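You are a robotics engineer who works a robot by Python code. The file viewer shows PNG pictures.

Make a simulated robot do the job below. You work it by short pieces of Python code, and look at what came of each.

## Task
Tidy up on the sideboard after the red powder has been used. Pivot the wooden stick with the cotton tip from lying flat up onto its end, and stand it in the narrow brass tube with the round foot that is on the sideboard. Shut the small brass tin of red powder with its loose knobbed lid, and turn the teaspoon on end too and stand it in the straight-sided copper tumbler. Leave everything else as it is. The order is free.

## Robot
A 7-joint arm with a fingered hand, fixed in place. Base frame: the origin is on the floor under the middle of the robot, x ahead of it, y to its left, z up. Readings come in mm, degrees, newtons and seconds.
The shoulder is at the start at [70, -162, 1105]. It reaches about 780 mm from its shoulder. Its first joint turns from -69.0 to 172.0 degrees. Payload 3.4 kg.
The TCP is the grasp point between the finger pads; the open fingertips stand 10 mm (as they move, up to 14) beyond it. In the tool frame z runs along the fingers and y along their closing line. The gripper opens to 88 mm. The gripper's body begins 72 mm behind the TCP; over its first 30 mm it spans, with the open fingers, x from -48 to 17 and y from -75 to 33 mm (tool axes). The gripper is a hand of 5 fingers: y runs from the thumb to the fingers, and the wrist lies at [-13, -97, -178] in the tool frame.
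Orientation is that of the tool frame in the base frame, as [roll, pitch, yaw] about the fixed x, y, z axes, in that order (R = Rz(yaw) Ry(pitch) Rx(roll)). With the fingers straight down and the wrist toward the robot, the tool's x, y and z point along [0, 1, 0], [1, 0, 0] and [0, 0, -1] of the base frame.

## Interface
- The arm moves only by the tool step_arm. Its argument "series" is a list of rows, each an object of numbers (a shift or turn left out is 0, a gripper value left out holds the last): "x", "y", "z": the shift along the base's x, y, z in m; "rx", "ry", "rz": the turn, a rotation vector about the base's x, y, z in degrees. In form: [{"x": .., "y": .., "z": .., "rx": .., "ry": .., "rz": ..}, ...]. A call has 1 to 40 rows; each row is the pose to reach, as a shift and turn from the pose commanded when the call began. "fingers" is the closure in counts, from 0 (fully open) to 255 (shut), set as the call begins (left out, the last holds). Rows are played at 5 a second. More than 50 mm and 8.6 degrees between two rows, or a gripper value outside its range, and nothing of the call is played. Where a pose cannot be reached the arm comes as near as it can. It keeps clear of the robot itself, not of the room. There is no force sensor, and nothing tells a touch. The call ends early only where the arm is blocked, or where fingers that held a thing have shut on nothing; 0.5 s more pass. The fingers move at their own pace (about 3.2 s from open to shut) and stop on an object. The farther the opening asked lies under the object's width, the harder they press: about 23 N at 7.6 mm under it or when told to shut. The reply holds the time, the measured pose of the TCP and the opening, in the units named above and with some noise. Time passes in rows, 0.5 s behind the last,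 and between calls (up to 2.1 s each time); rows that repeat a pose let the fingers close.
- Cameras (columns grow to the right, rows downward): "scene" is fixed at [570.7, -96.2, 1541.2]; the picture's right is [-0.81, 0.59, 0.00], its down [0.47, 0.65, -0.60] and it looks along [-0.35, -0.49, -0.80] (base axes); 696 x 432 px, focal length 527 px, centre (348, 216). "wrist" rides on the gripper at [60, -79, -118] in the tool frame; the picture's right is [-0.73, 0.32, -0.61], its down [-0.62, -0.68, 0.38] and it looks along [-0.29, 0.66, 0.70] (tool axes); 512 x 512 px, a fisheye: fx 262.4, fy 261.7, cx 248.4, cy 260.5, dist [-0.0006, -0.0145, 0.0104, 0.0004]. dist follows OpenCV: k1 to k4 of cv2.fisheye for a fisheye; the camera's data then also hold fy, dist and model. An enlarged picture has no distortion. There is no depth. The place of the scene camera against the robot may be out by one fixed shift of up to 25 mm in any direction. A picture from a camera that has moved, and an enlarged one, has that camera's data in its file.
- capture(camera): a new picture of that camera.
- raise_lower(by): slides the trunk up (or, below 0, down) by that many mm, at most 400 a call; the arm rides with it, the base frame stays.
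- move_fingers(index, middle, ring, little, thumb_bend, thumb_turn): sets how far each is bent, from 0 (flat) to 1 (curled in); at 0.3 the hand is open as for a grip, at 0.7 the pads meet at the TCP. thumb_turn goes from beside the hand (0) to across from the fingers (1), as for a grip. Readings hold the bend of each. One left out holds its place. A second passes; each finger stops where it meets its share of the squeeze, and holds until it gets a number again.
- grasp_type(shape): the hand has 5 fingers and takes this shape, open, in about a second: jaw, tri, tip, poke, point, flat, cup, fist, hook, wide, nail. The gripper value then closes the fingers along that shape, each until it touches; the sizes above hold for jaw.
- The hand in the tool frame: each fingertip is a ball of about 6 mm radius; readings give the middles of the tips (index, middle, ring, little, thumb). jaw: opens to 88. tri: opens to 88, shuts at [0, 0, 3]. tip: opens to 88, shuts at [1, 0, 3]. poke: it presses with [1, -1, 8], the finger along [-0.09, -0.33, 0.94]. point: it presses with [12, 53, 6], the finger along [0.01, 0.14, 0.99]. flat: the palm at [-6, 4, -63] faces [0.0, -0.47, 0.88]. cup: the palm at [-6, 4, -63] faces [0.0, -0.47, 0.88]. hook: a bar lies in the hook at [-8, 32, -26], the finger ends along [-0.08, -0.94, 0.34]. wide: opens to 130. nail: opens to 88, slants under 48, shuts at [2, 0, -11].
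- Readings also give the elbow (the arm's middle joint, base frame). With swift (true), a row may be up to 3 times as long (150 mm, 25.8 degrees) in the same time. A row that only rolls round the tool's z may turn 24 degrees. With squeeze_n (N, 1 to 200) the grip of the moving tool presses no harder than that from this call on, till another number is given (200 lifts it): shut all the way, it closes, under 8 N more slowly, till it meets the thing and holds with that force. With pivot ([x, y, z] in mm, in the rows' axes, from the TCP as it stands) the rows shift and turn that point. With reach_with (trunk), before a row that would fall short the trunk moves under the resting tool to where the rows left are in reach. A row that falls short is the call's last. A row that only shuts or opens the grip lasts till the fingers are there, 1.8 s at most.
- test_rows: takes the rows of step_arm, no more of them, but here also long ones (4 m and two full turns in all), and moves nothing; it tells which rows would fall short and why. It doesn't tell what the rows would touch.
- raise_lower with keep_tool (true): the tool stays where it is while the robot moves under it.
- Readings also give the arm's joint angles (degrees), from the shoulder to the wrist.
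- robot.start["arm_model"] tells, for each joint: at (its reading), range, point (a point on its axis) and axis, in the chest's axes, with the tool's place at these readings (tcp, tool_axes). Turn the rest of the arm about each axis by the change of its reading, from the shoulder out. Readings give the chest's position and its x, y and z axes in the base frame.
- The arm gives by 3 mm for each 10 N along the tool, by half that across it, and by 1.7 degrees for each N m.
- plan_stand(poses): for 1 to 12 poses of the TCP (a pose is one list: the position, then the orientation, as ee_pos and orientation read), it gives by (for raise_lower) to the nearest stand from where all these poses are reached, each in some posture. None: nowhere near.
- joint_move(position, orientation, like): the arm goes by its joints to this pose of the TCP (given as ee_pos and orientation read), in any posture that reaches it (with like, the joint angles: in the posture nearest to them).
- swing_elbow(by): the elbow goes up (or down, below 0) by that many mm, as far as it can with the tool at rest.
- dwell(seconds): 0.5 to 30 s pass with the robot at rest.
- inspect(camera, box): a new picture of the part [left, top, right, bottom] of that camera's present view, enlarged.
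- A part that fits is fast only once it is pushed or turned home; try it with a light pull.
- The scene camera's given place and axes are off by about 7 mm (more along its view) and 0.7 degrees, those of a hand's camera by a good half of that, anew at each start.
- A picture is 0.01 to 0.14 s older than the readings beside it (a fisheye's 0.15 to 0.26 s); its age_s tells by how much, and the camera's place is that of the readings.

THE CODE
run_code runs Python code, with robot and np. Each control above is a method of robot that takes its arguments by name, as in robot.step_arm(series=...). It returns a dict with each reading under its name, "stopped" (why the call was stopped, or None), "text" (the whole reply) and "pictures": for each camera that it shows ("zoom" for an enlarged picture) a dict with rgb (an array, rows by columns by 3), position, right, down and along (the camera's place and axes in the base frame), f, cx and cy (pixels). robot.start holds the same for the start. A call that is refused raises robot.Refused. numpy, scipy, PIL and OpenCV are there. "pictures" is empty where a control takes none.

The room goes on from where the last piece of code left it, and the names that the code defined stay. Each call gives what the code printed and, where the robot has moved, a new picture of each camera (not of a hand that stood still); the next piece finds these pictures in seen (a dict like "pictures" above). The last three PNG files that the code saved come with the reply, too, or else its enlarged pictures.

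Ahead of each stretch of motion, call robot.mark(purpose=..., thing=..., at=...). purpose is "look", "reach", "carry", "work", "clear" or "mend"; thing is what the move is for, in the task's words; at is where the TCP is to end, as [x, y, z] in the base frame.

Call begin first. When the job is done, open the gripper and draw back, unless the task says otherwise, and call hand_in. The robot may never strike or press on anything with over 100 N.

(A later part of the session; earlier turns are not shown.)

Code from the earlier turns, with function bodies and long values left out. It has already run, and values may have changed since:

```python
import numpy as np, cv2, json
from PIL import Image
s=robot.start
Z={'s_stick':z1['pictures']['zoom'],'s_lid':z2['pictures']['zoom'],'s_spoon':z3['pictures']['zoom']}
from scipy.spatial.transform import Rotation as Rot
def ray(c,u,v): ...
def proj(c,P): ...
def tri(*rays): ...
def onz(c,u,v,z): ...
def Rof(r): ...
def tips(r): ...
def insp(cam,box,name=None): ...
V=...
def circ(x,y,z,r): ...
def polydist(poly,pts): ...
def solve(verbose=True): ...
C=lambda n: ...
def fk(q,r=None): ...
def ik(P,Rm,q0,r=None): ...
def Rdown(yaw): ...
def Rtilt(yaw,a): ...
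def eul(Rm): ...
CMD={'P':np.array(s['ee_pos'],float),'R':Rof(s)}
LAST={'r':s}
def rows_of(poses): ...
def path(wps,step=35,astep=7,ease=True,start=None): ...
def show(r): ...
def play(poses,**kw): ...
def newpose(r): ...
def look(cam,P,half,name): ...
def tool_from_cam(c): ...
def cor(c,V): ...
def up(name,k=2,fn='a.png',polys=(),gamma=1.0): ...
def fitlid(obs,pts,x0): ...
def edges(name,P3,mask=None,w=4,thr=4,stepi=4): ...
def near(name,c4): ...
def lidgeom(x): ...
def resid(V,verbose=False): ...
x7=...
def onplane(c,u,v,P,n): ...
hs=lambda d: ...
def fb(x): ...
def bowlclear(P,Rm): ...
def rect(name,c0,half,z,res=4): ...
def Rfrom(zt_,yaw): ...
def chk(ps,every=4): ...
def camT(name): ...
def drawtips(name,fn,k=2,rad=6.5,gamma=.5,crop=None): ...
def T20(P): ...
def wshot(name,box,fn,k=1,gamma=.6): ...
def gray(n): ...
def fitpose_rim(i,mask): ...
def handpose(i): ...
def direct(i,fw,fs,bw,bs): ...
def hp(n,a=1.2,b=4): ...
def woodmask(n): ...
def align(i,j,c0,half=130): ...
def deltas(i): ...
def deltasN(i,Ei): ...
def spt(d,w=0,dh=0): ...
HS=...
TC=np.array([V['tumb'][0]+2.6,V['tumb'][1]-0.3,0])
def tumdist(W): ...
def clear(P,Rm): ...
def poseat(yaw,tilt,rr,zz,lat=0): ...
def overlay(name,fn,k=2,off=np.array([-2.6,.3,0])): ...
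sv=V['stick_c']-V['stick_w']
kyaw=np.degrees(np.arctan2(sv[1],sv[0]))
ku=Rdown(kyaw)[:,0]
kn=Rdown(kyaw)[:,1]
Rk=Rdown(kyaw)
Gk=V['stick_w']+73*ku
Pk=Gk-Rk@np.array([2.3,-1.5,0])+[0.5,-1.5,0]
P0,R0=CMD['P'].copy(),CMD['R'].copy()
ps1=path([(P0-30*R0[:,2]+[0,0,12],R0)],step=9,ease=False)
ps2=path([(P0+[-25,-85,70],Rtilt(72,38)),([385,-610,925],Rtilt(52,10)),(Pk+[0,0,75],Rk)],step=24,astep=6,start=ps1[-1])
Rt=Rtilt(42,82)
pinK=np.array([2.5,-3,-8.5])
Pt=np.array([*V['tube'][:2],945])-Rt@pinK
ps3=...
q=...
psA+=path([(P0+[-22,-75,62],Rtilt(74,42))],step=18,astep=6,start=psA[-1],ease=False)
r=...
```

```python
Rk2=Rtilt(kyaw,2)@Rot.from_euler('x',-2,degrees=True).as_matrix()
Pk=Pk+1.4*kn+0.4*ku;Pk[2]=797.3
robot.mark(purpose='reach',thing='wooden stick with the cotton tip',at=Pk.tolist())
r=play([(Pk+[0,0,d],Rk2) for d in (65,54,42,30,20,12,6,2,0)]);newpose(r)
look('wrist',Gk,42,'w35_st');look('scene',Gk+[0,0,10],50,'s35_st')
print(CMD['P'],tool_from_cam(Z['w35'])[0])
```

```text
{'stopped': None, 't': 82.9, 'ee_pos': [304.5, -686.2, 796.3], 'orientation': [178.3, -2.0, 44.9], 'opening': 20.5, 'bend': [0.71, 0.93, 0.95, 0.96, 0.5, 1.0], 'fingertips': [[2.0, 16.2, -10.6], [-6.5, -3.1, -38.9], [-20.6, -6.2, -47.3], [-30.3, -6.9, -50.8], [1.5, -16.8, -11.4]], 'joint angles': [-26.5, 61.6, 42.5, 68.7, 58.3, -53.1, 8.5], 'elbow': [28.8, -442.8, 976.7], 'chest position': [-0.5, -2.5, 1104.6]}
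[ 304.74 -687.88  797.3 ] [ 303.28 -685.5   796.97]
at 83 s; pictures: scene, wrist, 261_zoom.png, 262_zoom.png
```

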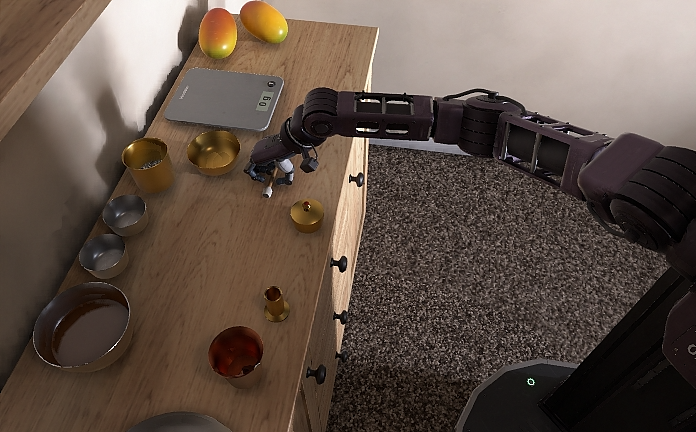

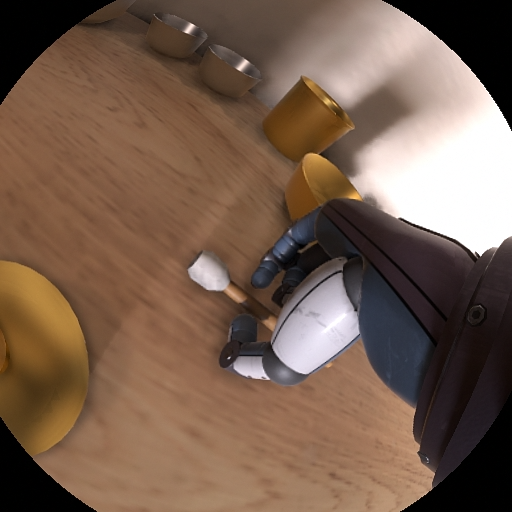

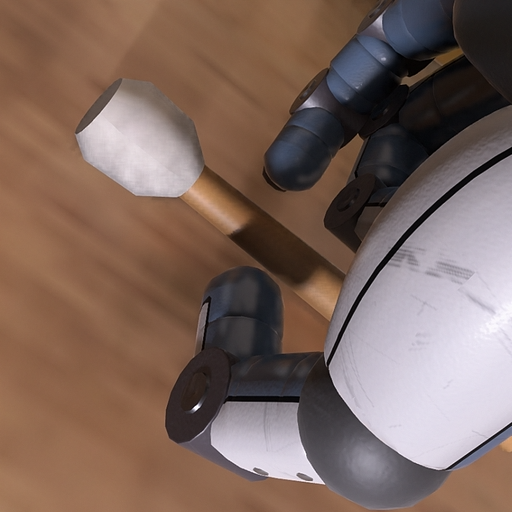

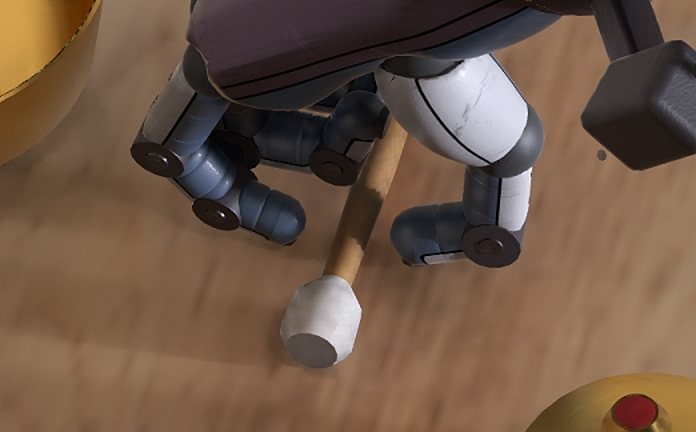

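```python
V['pn35']=np.zeros(6);Z['w35_sp']=Z['w35_st'];Z['s35_sp']=Z['s35_st']
direct(35,[(293,163),(244,305)],[(281,220),(420,236)],[(195,183),(260,235),(325,288)],[(340,277),(392,135)])
direct(28,[(286,173),(238,318)],[(258,203),(386,124)],[(150,180),(200,210),(260,250),(320,290)],[(320,145),(390,250)])
```

```text
35 index [  2.01  15.84 -10.86] above bar 2.3 z 808.4
35 middle [  2.88 -17.59 -14.08] above bar 4.4 z 810.6
28 index [  2.67  15.06 -10.22] above bar 1.2 z 810.0
28 middle [  1.86 -15.82 -11.13] above bar 0.5 z 809.5
at 83 s; pictures: none, as the robot has not moved
```

```python
r=play([(CMD['P']+[0,0,-1.6],Rk2)]*6,fingers=255,squeeze_n=5);newpose(r)
look('wrist',Gk,42,'w36_st');look('scene',Gk+[0,0,10],50,'s36_st')
print(CMD['P'],tool_from_cam(Z['w36'])[0])
```

```text
{'stopped': None, 't': 84.6, 'ee_pos': [305.6, -685.6, 795.8], 'orientation': [178.3, -2.0, 44.9], 'opening': 3.5, 'bend': [0.75, 0.97, 0.99, 1.0, 0.5, 1.0], 'fingertips': [[3.7, 5.6, -10.5], [-7.0, -3.0, -45.0], [-21.6, -6.1, -51.1], [-29.7, -6.4, -56.3], [2.3, -11.8, -12.0]], 'joint angles': [-26.4, 61.4, 42.3, 68.6, 58.3, -52.9, 8.5], 'elbow': [32.4, -440.9, 977.0], 'chest position': [-0.5, -2.5, 1104.6]}
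[ 304.74 -687.88  795.7 ] [ 303.85 -685.1   795.87]
at 85 s; pictures: scene, wrist, 266_zoom.png, 267_zoom.png
```

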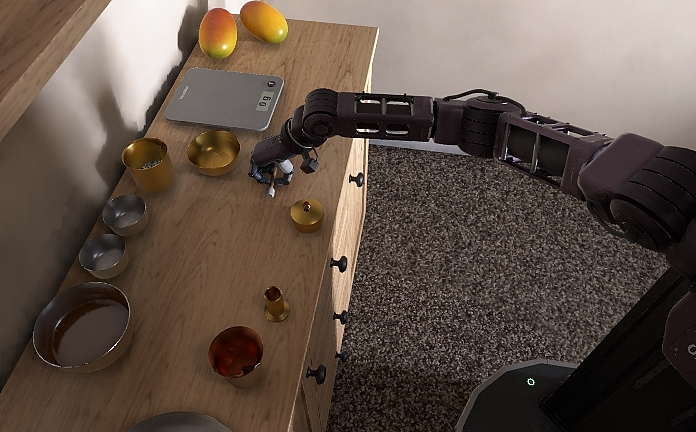

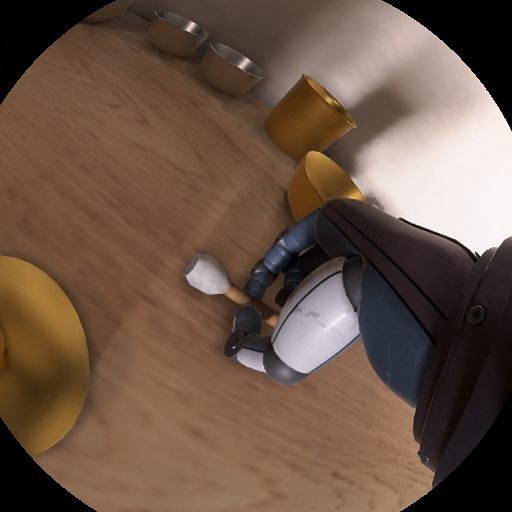

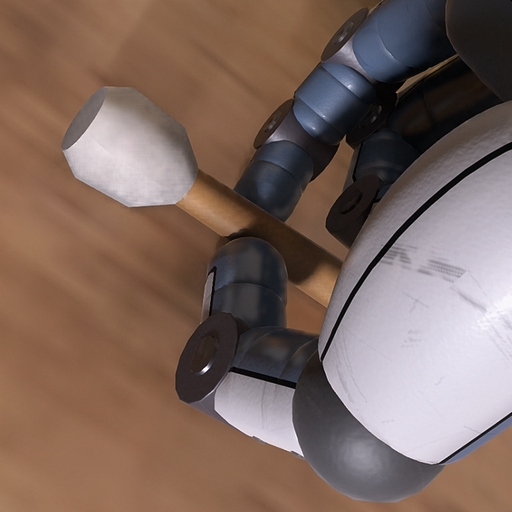

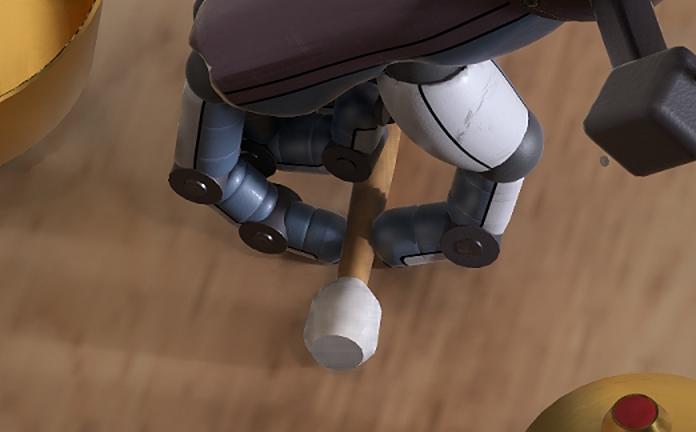

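```python
P0=CMD['P'].copy()
robot.mark(purpose='carry',thing='wooden stick with the cotton tip',at=[439.0,-449.0,880.0])
r=play([(P0+[0,0,d],Rk2) for d in (2,6,14,22,30,36)]);newpose(r)
look('wrist',Gk+[0,0,36],42,'w37_st');look('scene',Gk+[0,0,40],50,'s37_st')
```

```text
{'stopped': None, 't': 86.2, 'ee_pos': [306.7, -686.0, 830.7], 'orientation': [178.2, -2.0, 44.9], 'opening': 3.3, 'bend': [0.75, 1.0, 1.0, 1.0, 0.5, 1.0], 'fingertips': [[2.7, 4.7, -11.3], [-7.3, -3.0, -48.2], [-21.1, -4.3, -53.8], [-31.6, -5.1, -57.5], [2.3, -11.8, -12.0]], 'joint angles': [-29.0, 63.0, 48.2, 72.0, 58.2, -58.3, 9.7], 'elbow': [28.7, -449.0, 986.9], 'chest position': [-0.5, -2.5, 1104.6]}
at 86 s; pictures: scene, wrist, 271_zoom.png, 272_zoom.png
```

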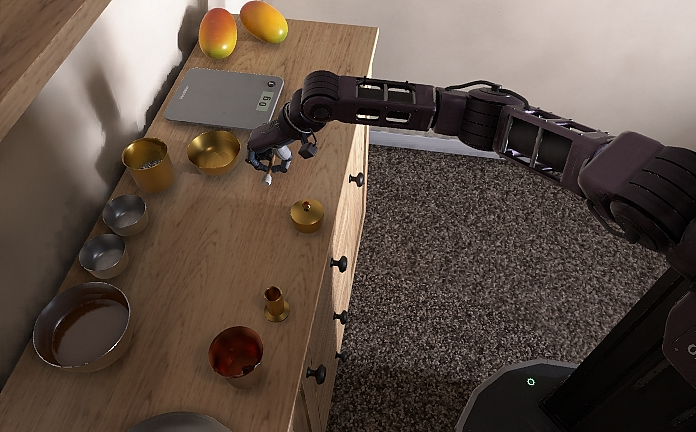

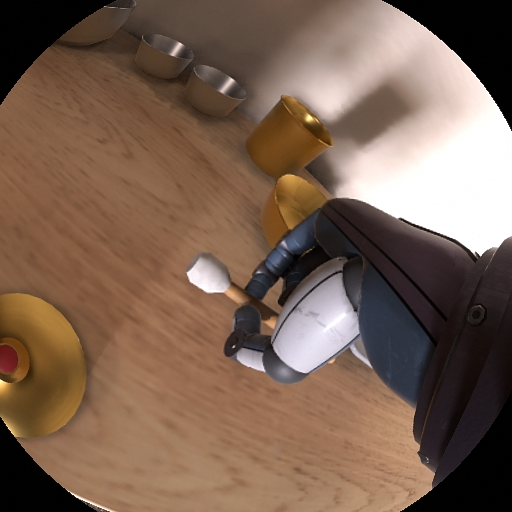

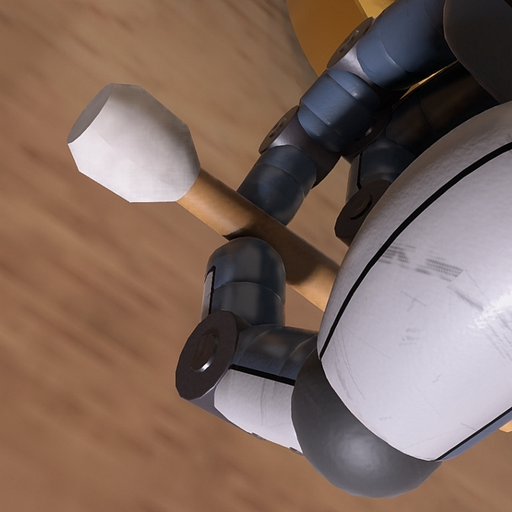

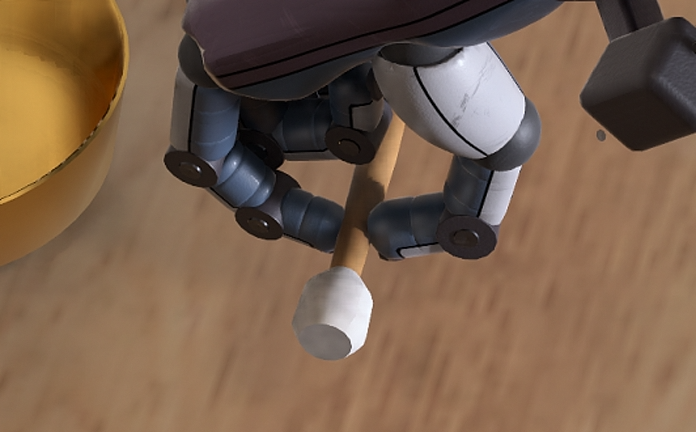

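```python
V['pn37']=np.zeros(6);p,R_=handpose(37);cw,cs=C('w37_st'),C('s37_st')
P,e=tri(ray(cw,91,113),ray(cs,325,342));cT=R_.T@(P-p);print('cotton end',cT,e[0])
o1,d1=ray(cs,347,265);o2,d2=ray(cs,393,130);nn=np.cross(d1,d2)
Bs=np.array([R_.T@(onplane(cw,*a,o1,nn)-p) for a in [(190,186),(230,215),(325,284)]]);print(Bs)
for lab,a,b in [('index DIP',(279,128),(259,222)),('thumb IP',(206,355),(466,238))]:
    P,e=tri(ray(cw,*a),ray(cs,*b));print(lab,R_.T@(P-p),e[0])
wshot('w37_e',[300,330,360,390],'a.png',1,.7)
aT=cT-Bs[-1];aT/=np.linalg.norm(aT);eT=cT-110*aT;print('axis',aT,'end',eT,proj(camT('w37_e'),eT))
```

```text
cotton end [ 40.12  -6.21 -13.81] 0.3366915905285222
[[ 19.45  -5.48 -14.31]
 [ 10.85  -5.58 -15.  ]
 [-10.74  -5.81 -16.68]]
index DIP [  8.7   17.39 -14.92] 0.0733610501974908
thumb IP [  7.22 -30.69 -18.52] 0.25545596574841384
axis [ 1.   -0.01  0.06] end [-69.7   -5.34 -20.01] [329.07 285.43]
at 86 s; pictures: a.png
```

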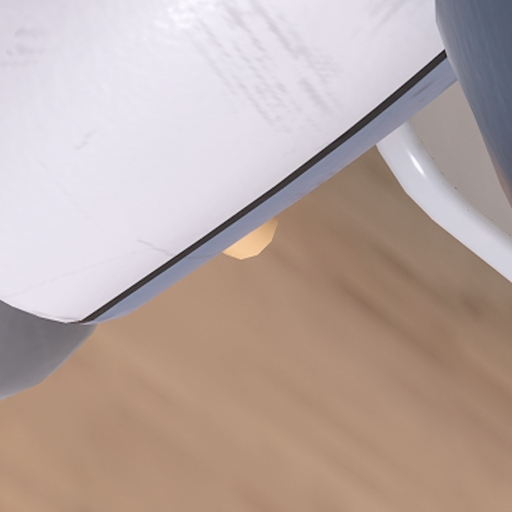

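```python
ex=np.array([1.,0,0])
cT=onplane(camT('w37_st'),91,113,np.array([39.5,0,0]),ex);eT=onplane(camT('w37_e'),247,229,np.array([-70.3,0,0]),ex);aT=(cT-eT)/np.linalg.norm(cT-eT);print(cT,eT,aT,eT+aT*73)
Rt=Rtilt(40,85)
TU=np.array([V['tube'][0]+1.0,V['tube'][1]-1.0,V['tube'][2]])
Pt=TU+[0,0,15]-Rt@eT;print('axis world',Rt@aT,Pt)
P0=CMD['P'].copy()
ps=path([(P0+[12,12,45],Rtilt(kyaw,10)),(P0+[65,95,100],Rtilt(43,50)),(Pt+[-14,-30,8],Rt),(Pt,Rt)],step=20,astep=5.5)
tipT=eT;chk(ps,2)
```

```text
[ 39.5   -4.01 -11.2 ] [-70.3    1.17 -10.25] [ 1.   -0.05 -0.01] [  2.62  -2.27 -10.88]
axis world [0.03 0.09 1.  ] [ 443.72 -441.81  939.38]
0 [ 307. -686.  842.] [-28.  64.  49.  70.  61. -59.   8.] 0.0 el [  31. -448.  992.] wr [ 218. -630. 1016.] tip [ 257. -737.  848.]
2 [ 317. -676.  877.] [-27.  66.  54.  70.  66. -66.   8.] 0.0 el [  37. -453. 1003.] wr [ 218. -638. 1049.] tip [ 267. -727.  875.]
4 [ 329. -660.  897.] [-25.  65.  57.  69.  72. -68.   9.] 0.0 el [  39. -451.  997.] wr [ 208. -642. 1059.] tip [ 280. -710.  882.]
6 [ 343. -639.  913.] [-22.  62.  59.  71.  77. -70.  12.] 0.0 el [  39. -447.  986.] wr [ 201. -640. 1059.] tip [ 296. -685.  885.]
8 [ 357. -614.  925.] [-19.  59.  59.  74.  82. -70.  16.] 0.0 el [  39. -439.  968.] wr [ 198. -631. 1050.] tip [ 315. -656.  886.]
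10 [ 373. -588.  933.] [-16.  54.  59.  79.  85. -68.  21.] 0.0 el [  40. -427.  946.] wr [ 198. -617. 1033.] tip [ 336. -623.  884.]
12 [ 389. -556.  939.] [-14.  48.  58.  85.  87. -65.  27.] 0.0 el [  41. -409.  919.] wr [ 203. -593. 1012.] tip [ 359. -585.  882.]
14 [ 407. -520.  944.] [-11.  42.  56.  92.  88. -61.  32.] 0.0 el [  46. -384.  890.] wr [ 213. -561.  988.] tip [ 383. -543.  881.]
16 [ 424. -484.  947.] [ -8.  34.  53.  97.  88. -55.  36.] 0.0 el [  54. -353.  861.] wr [ 226. -525.  961.] tip [ 409. -499.  879.]
18 [ 440. -450.  942.] [ -6.  29.  50. 102.  84. -51.  39.] 0.0 el [  60. -329.  844.] wr [ 241. -491.  945.] tip [ 428. -462.  873.]
19 [ 444. -442.  939.] [ -6.  28.  49. 104.  83. -51.  39.] 0.0 el [  61. -325.  841.] wr [ 245. -482.  942.] tip [ 432. -453.  870.]
every row is in reach
fingertips at the last pose, as now bent (base frame): [[440.0, -451.0, 943.0], [406.0, -469.0, 936.0], [400.0, -473.0, 923.0], [395.0, -475.0, 913.0], [429.0, -440.0, 942.0]]
at 86 s; pictures: scene, wrist
```

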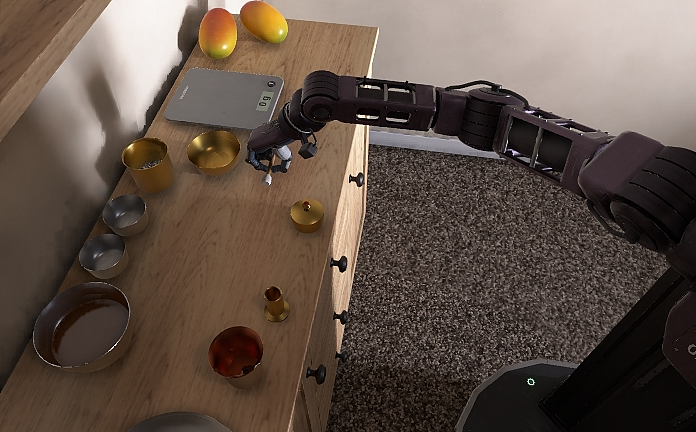

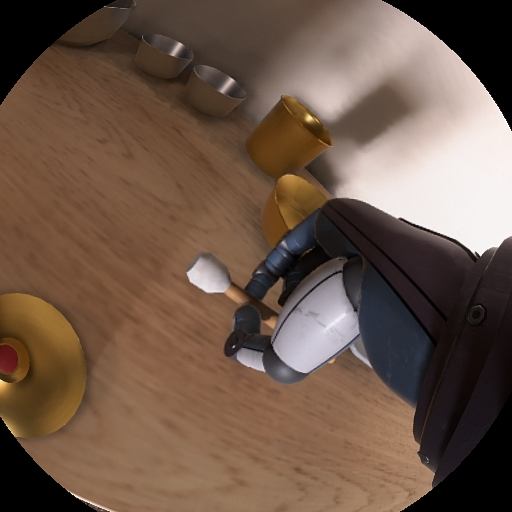

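```python
r=play(ps+[ps[-1]]);newpose(r)
wshot('w38_c',[170,230,390,450],'a.png',2,.7);look('scene',TU+[0,0,45],65,'s38_st');up('s38_st',2,'b.png',gamma=.7)
print(CMD['P'],tool_from_cam(Z['w38'])[0])
```

```text
{'stopped': None, 't': 91.2, 'ee_pos': [444.8, -440.7, 938.7], 'orientation': [-180.0, -85.4, 40.0], 'opening': 3.3, 'bend': [0.75, 1.0, 1.0, 1.0, 0.5, 1.0], 'fingertips': [[2.7, 4.7, -11.3], [-7.3, -3.0, -48.2], [-21.1, -4.3, -53.8], [-31.6, -5.1, -57.5], [2.3, -11.8, -12.0]], 'joint angles': [-9.3, 30.2, 46.0, 103.9, 85.0, -45.6, 40.4], 'elbow': [50.7, -336.2, 848.5], 'chest position': [-0.3, -1.8, 1105.2]}
[ 443.72 -441.81  939.38] [ 445.12 -441.02  935.52]
at 91 s; pictures: scene, wrist, a.png, b.png
```

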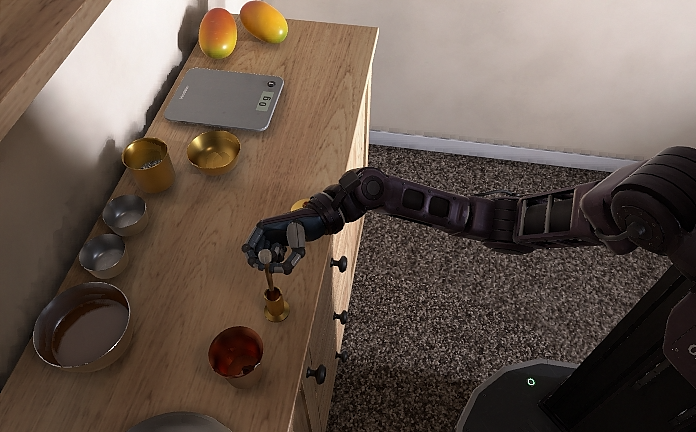

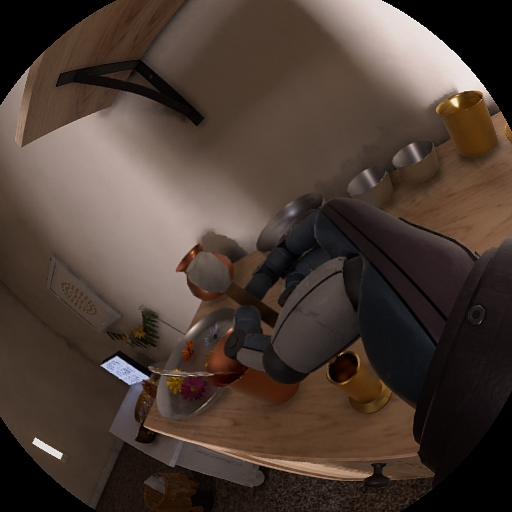

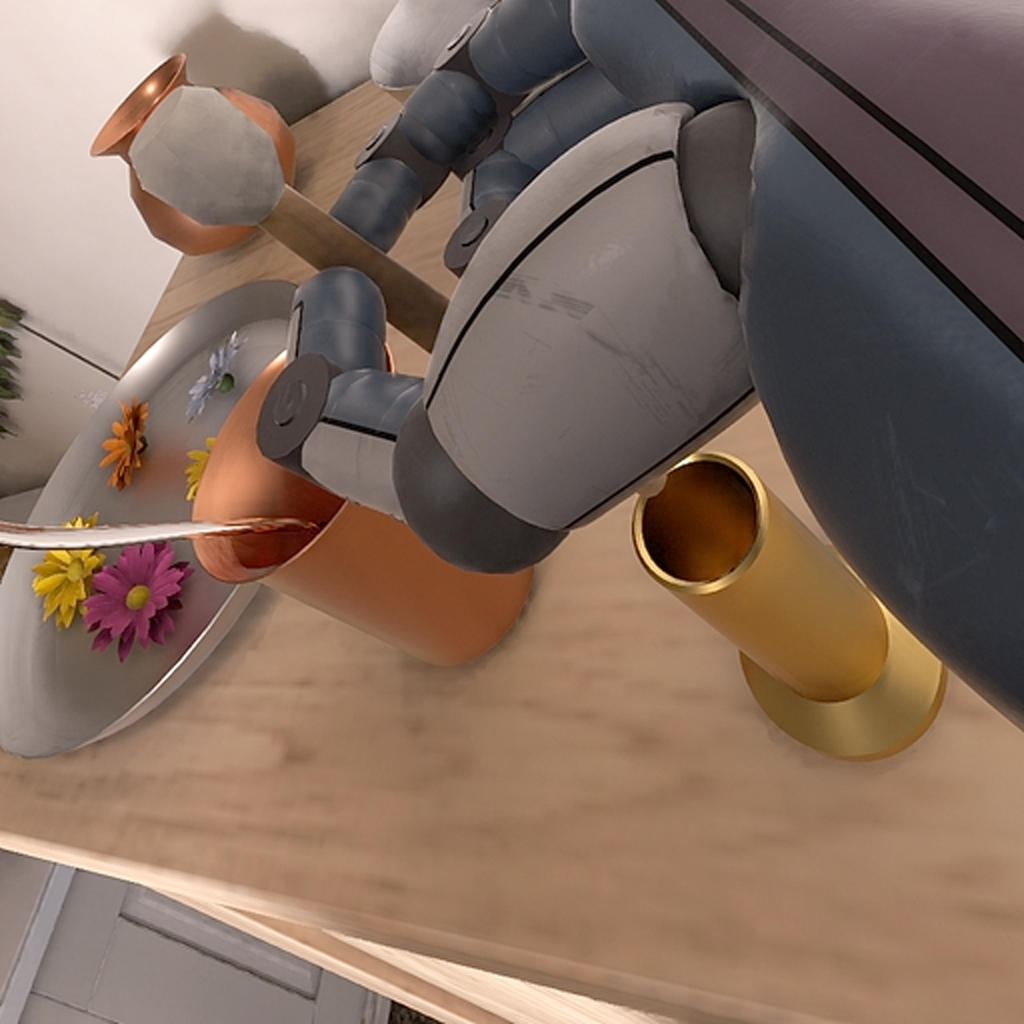

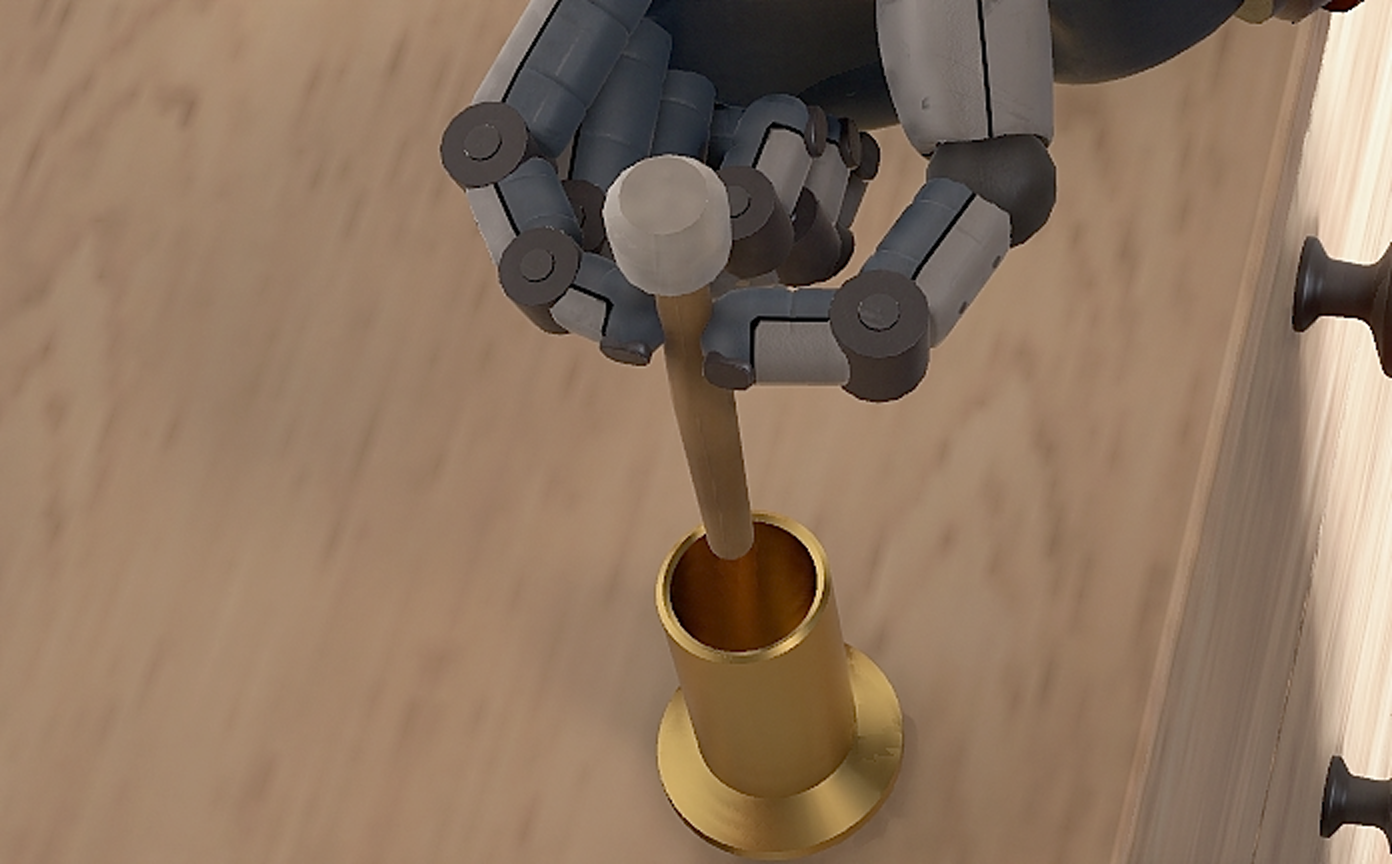

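```python
V['pn38']=np.zeros(6);cw,cs=C('w38_c'),C('s38_st')
Tt,e1=tri(ray(cw,350,261.5),ray(cs,372,293.5));En,e2=tri(ray(cw,325,240),ray(cs,365,269.5));Ct,e3=tri(ray(cw,78,62),ray(cs,331,98))
print('tube',Tt,e1[0],V['tube']);print('end',En-Tt,e2[0]);print('cotton',Ct-Tt,e3[0],np.linalg.norm(Ct-En))
print('inner r',np.linalg.norm(onz(cs,335,296,855.2)-onz(cs,408,291,855.2))/2)
ax=(Ct-En)/np.linalg.norm(Ct-En);print(ax)
depth=48
dP=np.array([0,0,-depth])-ax*[1,1,0]*22-(En-Tt);Pend=CMD['P']+dP;print(dP,Pend)
W=Pend+HS[:,:3]@Rt.T;print('finger gap to tube',(np.linalg.norm(W[:,:2]-TU[:2],axis=1)-13.5-HS[:,3]).round(0),'z',W[:,2].round(0))
P1=CMD['P']-(En-Tt)*[1,1,0]+[0,0,-8]
ps=path([(P1,Rt),(Pend,Rt)],step=8);chk(ps,3)
```

```text
tube [ 430.65 -452.89  853.32] 0.05339102866449476 [ 430.95 -452.21  855.24   13.48]
end [ 0.42  0.24 15.74] 0.2181811198309718
cotton [  1.89   9.4  123.61] 0.7001914263001051 108.26951982065216
inner r 11.246570118599683
[0.01 0.08 1.  ]
[ -0.72  -2.1  -63.74] [ 443.   -443.91  875.64]
finger gap to tube [-13.  -0.  13.  -8.   7.  29.  -3.  -3.   2.   4.   1.   4.  11.   9.
  10.  27.  44.  48.  66.  96.] z [880. 881. 884. 879. 874. 880. 871. 871. 871. 858. 858. 856. 849. 846.
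 844. 845. 844. 845. 847. 852.]
0 [ 443. -442.  935.] [ -9.  30.  46. 103.  86. -46.  39.] 0.0 el [  47. -334.  849.] wr [ 245. -482.  938.] tip [ 432. -453.  866.]
3 [ 443. -443.  912.] [ -9.  28.  46. 100.  89. -46.  32.] 0.0 el [  48. -324.  842.] wr [ 244. -483.  914.] tip [ 431. -454.  842.]
6 [ 443. -443.  888.] [ -8.  26.  46.  96.  91. -46.  26.] 0.0 el [  51. -314.  836.] wr [ 244. -484.  890.] tip [ 431. -455.  818.]
8 [ 443. -444.  876.] [ -8.  25.  46.  94.  93. -47.  23.] 0.0 el [  53. -310.  833.] wr [ 244. -484.  879.] tip [ 431. -455.  807.]
every row is in reach
fingertips at the last pose, as now bent (base frame): [[439.0, -453.0, 879.0], [405.0, -471.0, 872.0], [399.0, -475.0, 859.0], [395.0, -478.0, 849.0], [428.0, -442.0, 878.0]]
at 91 s; pictures: scene, wrist
```

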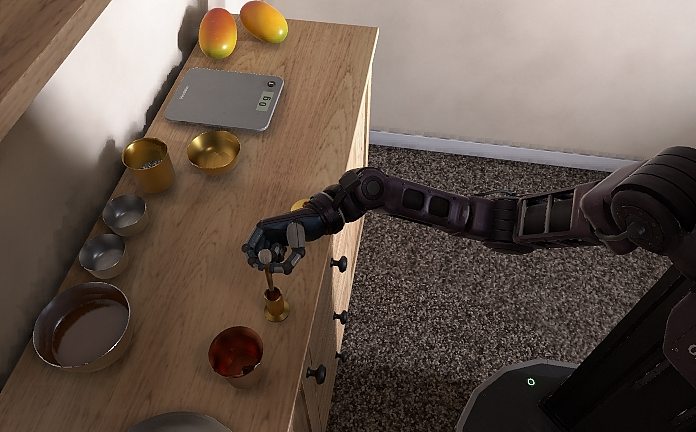

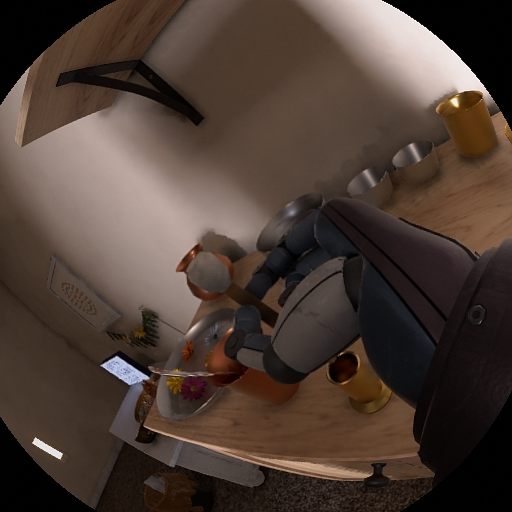

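```python
f_=Rdown(40)[:,0]
Pend=CMD['P']+np.array([0,0,-43])-ax*[1,1,0]*21-(En-Tt)-2.2*f_
robot.mark(purpose='carry',thing='wooden stick with the cotton tip',at=Pend.tolist())
r=play(path([(P1,Rt),(Pend,Rt)],step=9));newpose(r)
wshot('w39_c',[170,230,390,450],'a.png',1,.7);look('scene',TU+[0,0,10],60,'s39_st');up('s39_st',2,'b.png',gamma=.7)
```

```text
{'stopped': None, 't': 93.2, 'ee_pos': [442.1, -444.7, 878.9], 'orientation': [178.8, -85.4, 41.2], 'opening': 3.3, 'bend': [0.75, 1.0, 1.0, 1.0, 0.5, 1.0], 'fingertips': [[2.7, 4.7, -11.3], [-7.3, -3.0, -48.2], [-21.1, -4.3, -53.8], [-31.6, -5.1, -57.5], [2.3, -11.8, -12.0]], 'joint angles': [-8.3, 25.1, 45.5, 95.6, 91.9, -46.0, 24.5], 'elbow': [51.0, -312.3, 833.0], 'chest position': [-0.3, -1.7, 1105.2]}
at 93 s; pictures: scene, wrist, a.png, b.png
```

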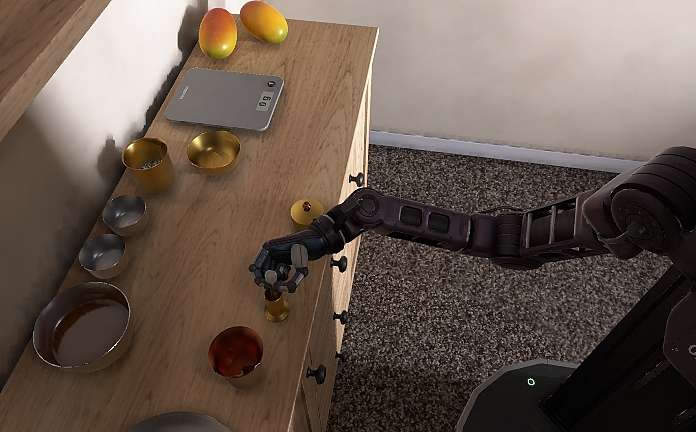

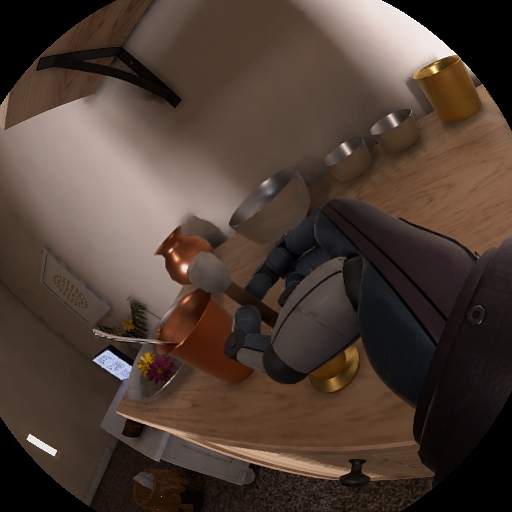

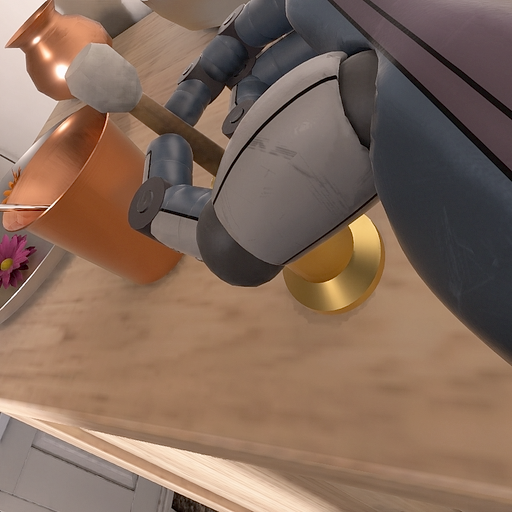

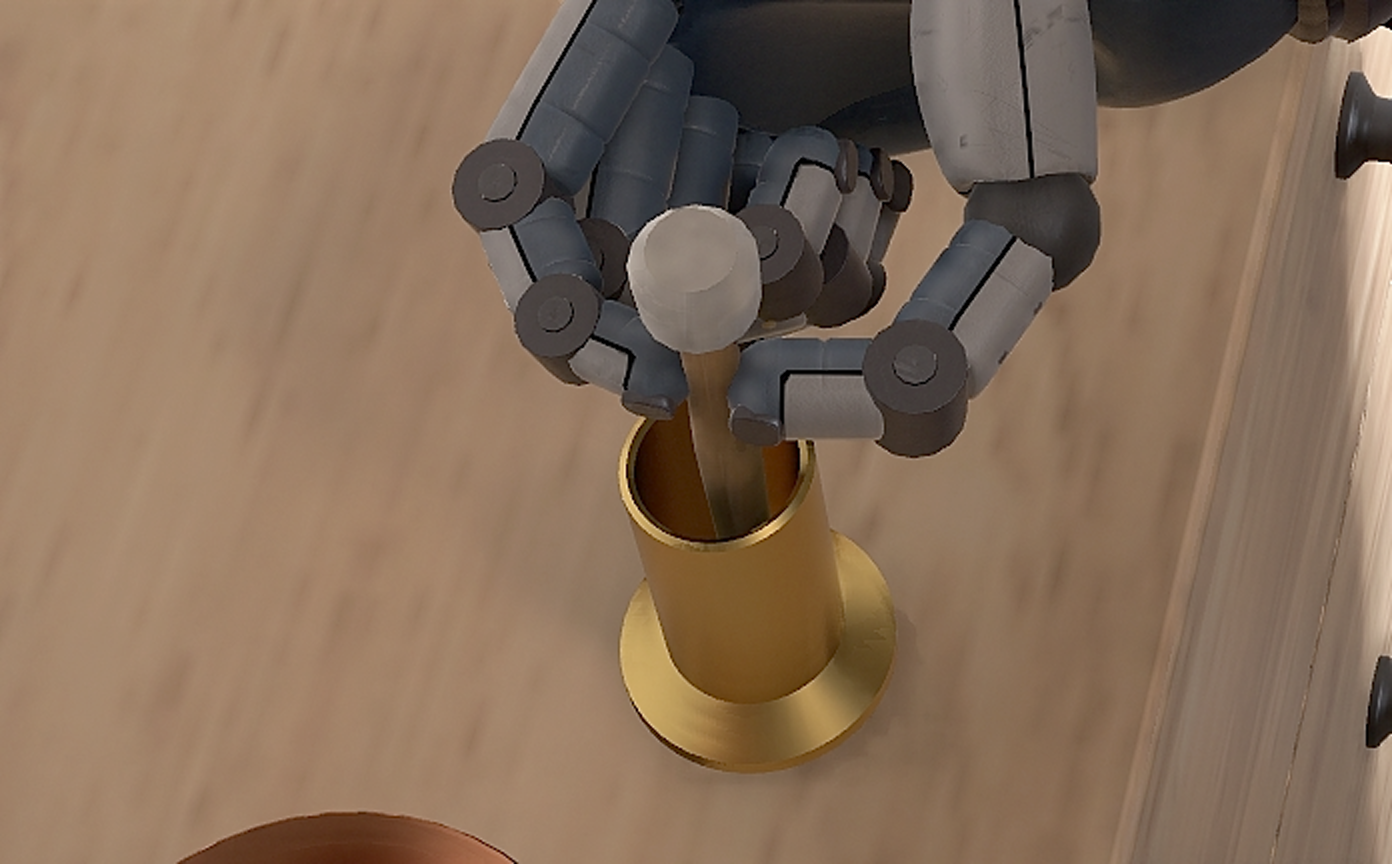

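```python
P0=CMD['P'].copy();n_=Rdown(40)[:,1]
Pf=P0-75*f_-70*n_+[0,0,85]
robot.mark(purpose='clear',thing='wooden stick with the cotton tip',at=Pf.tolist())
ps=[(P0,Rt)]*6+[(P0-d*f_+[0,0,.3*d],Rt) for d in (3,10,20,32)]
ps+=path([(P0-52*f_-12*n_+[0,0,35],Rtilt(39,82)),(Pf,Rtilt(30,68))],step=20,start=ps[-1])
print(robot.test_rows(series=rows_of(ps))['text'])
r=play(ps,fingers=168);newpose(r)
look('scene',TU+[0,0,5],65,'s40_tube');look('scene',[*V['tin'][:2],830],42,'s40_tin');look('scene',TC+[0,10,865],70,'s40_tu')
```

```text
every row is in reach
fingertips at the last pose, as now bent (base frame): [[335.0, -447.0, 972.0], [298.0, -459.0, 977.0], [288.0, -464.0, 966.0], [281.0, -467.0, 958.0], [325.0, -434.0, 972.0]]
{'stopped': None, 't': 98.2, 'ee_pos': [341.3, -437.0, 964.8], 'orientation': [179.1, -68.2, 30.6], 'opening': 29.7, 'bend': [0.66, 0.93, 0.95, 0.96, 0.49, 1.0], 'fingertips': [[0.7, 20.9, -10.2], [-7.7, -2.9, -39.7], [-21.0, -5.8, -47.3], [-31.1, -6.6, -51.9], [1.1, -19.9, -11.9]], 'joint angles': [-31.4, 29.6, 63.9, 129.9, 67.1, -54.3, 65.1], 'elbow': [-53.2, -339.0, 879.8], 'chest position': [-1.3, -2.6, 1104.8]}
at 98 s; pictures: scene, wrist, 291_zoom.png, 292_zoom.png, 293_zoom.png
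```

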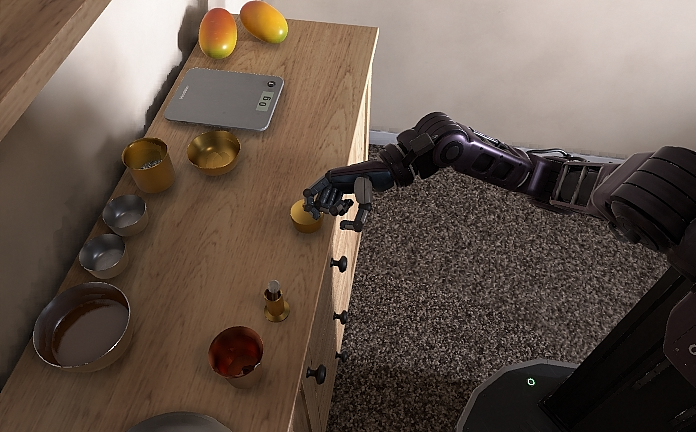

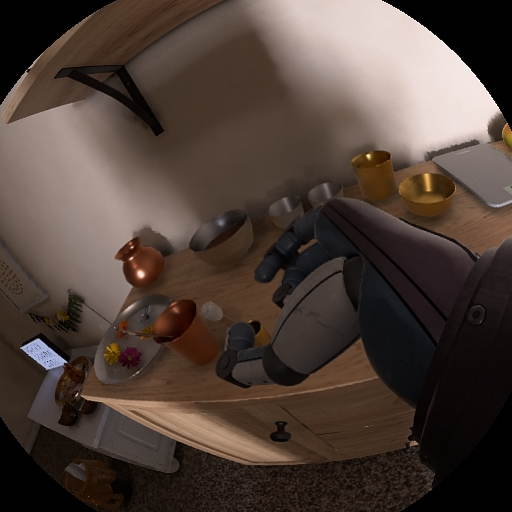

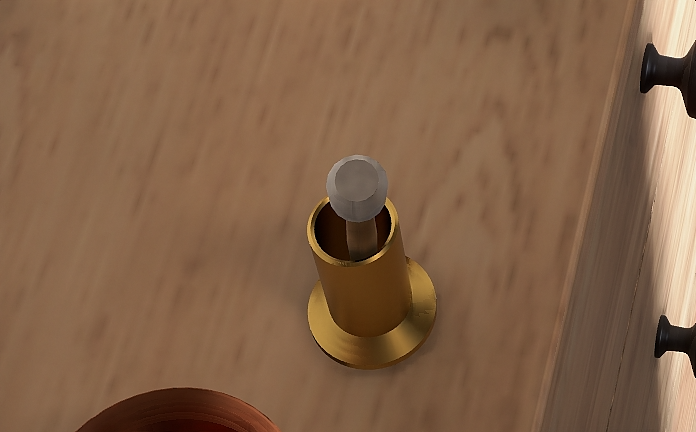

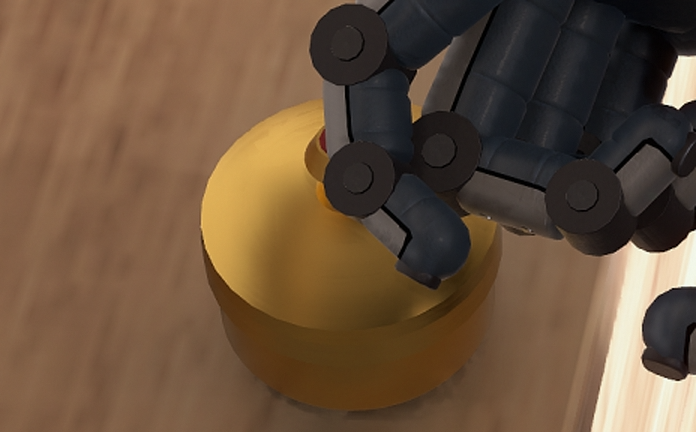

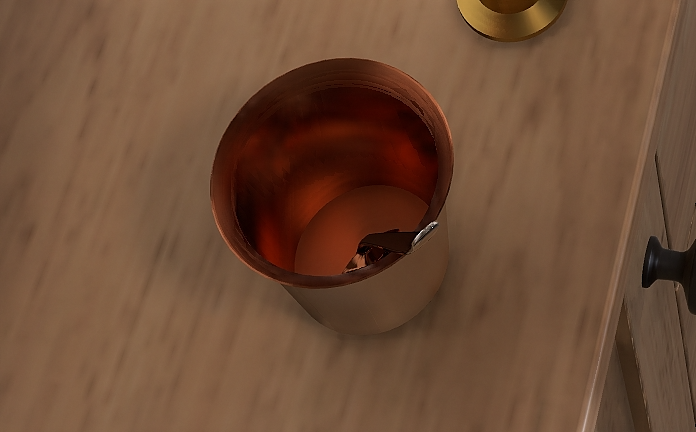

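```python
V['pn40']=np.zeros(6)
wshot('w40_c',[110,255,270,395],'a.png',2,.7)
sc=robot.capture(camera='scene')['pictures']['scene']['rgb']
d=np.abs(sc.astype(int)-s['pictures']['scene']['rgb'].astype(int))
Image.fromarray(cv2.resize(np.clip(d[:,:400]*3,0,255).astype(np.uint8),None,fx=2,fy=2)).save('b.png')
print('stick top',tri(ray(C('w40'),204,308),ray(C('s40_tube'),356,179)))
print('spoon end',tri(ray(C('w39'),95,333),ray(C('s40_tu'),427,231)))
```

```text
stick top (array([ 434.21, -428.78,  916.86]), [np.float64(2.0857760755556374), np.float64(2.0857760755555423)])
spoon end (array([ 509.38, -339.14,  925.44]), [np.float64(1.7848795923101823), np.float64(1.7848795923103429)])
at 98 s; pictures: a.png, b.png
```

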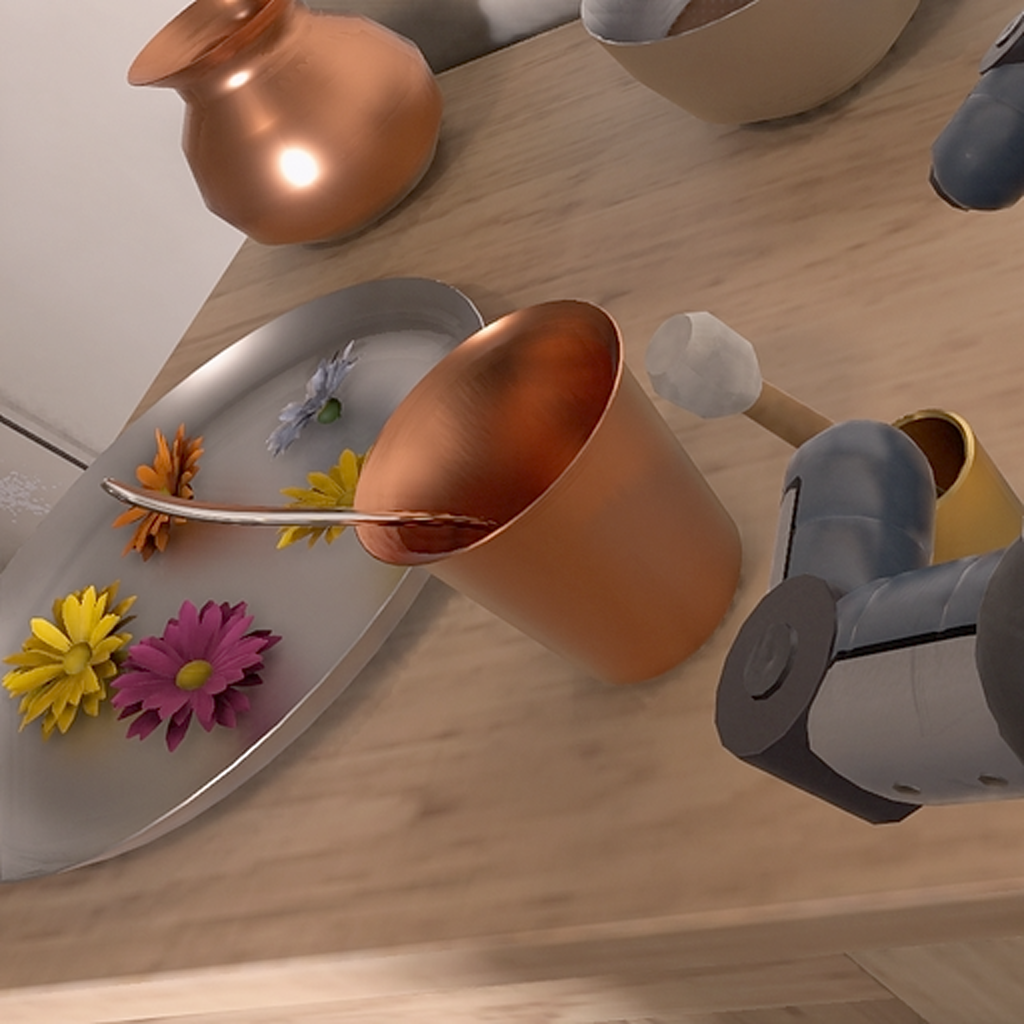

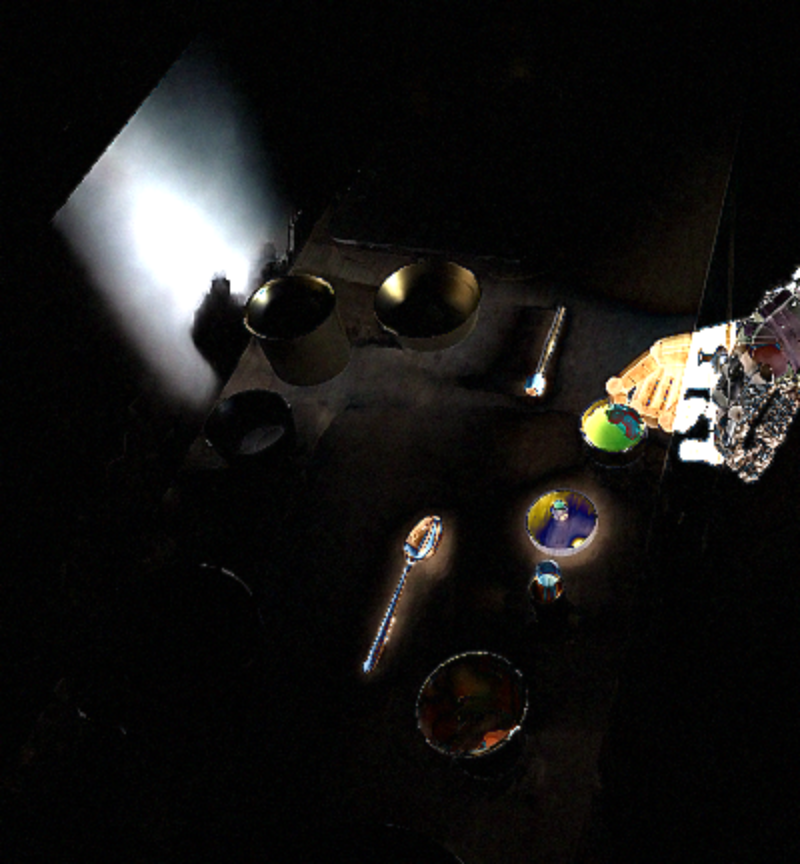

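```python
from PIL import Image
r = robot.capture(camera="scene")
print(r["text"][:800])
im = Image.fromarray(np.asarray(r["pictures"]["scene"]["rgb"]).astype(np.uint8))
im.resize((im.width*2, im.height*2), Image.LANCZOS).save("final_scene.png")
r2 = robot.capture(camera="wrist")
im2 = Image.fromarray(np.asarray(r2["pictures"]["wrist"]["rgb"]).astype(np.uint8))
im2.resize((im2.width*2, im2.height*2), Image.LANCZOS).save("final_wrist.png")
```

```text
taken
at 98 s; pictures: final_scene.png, final_wrist.png
```

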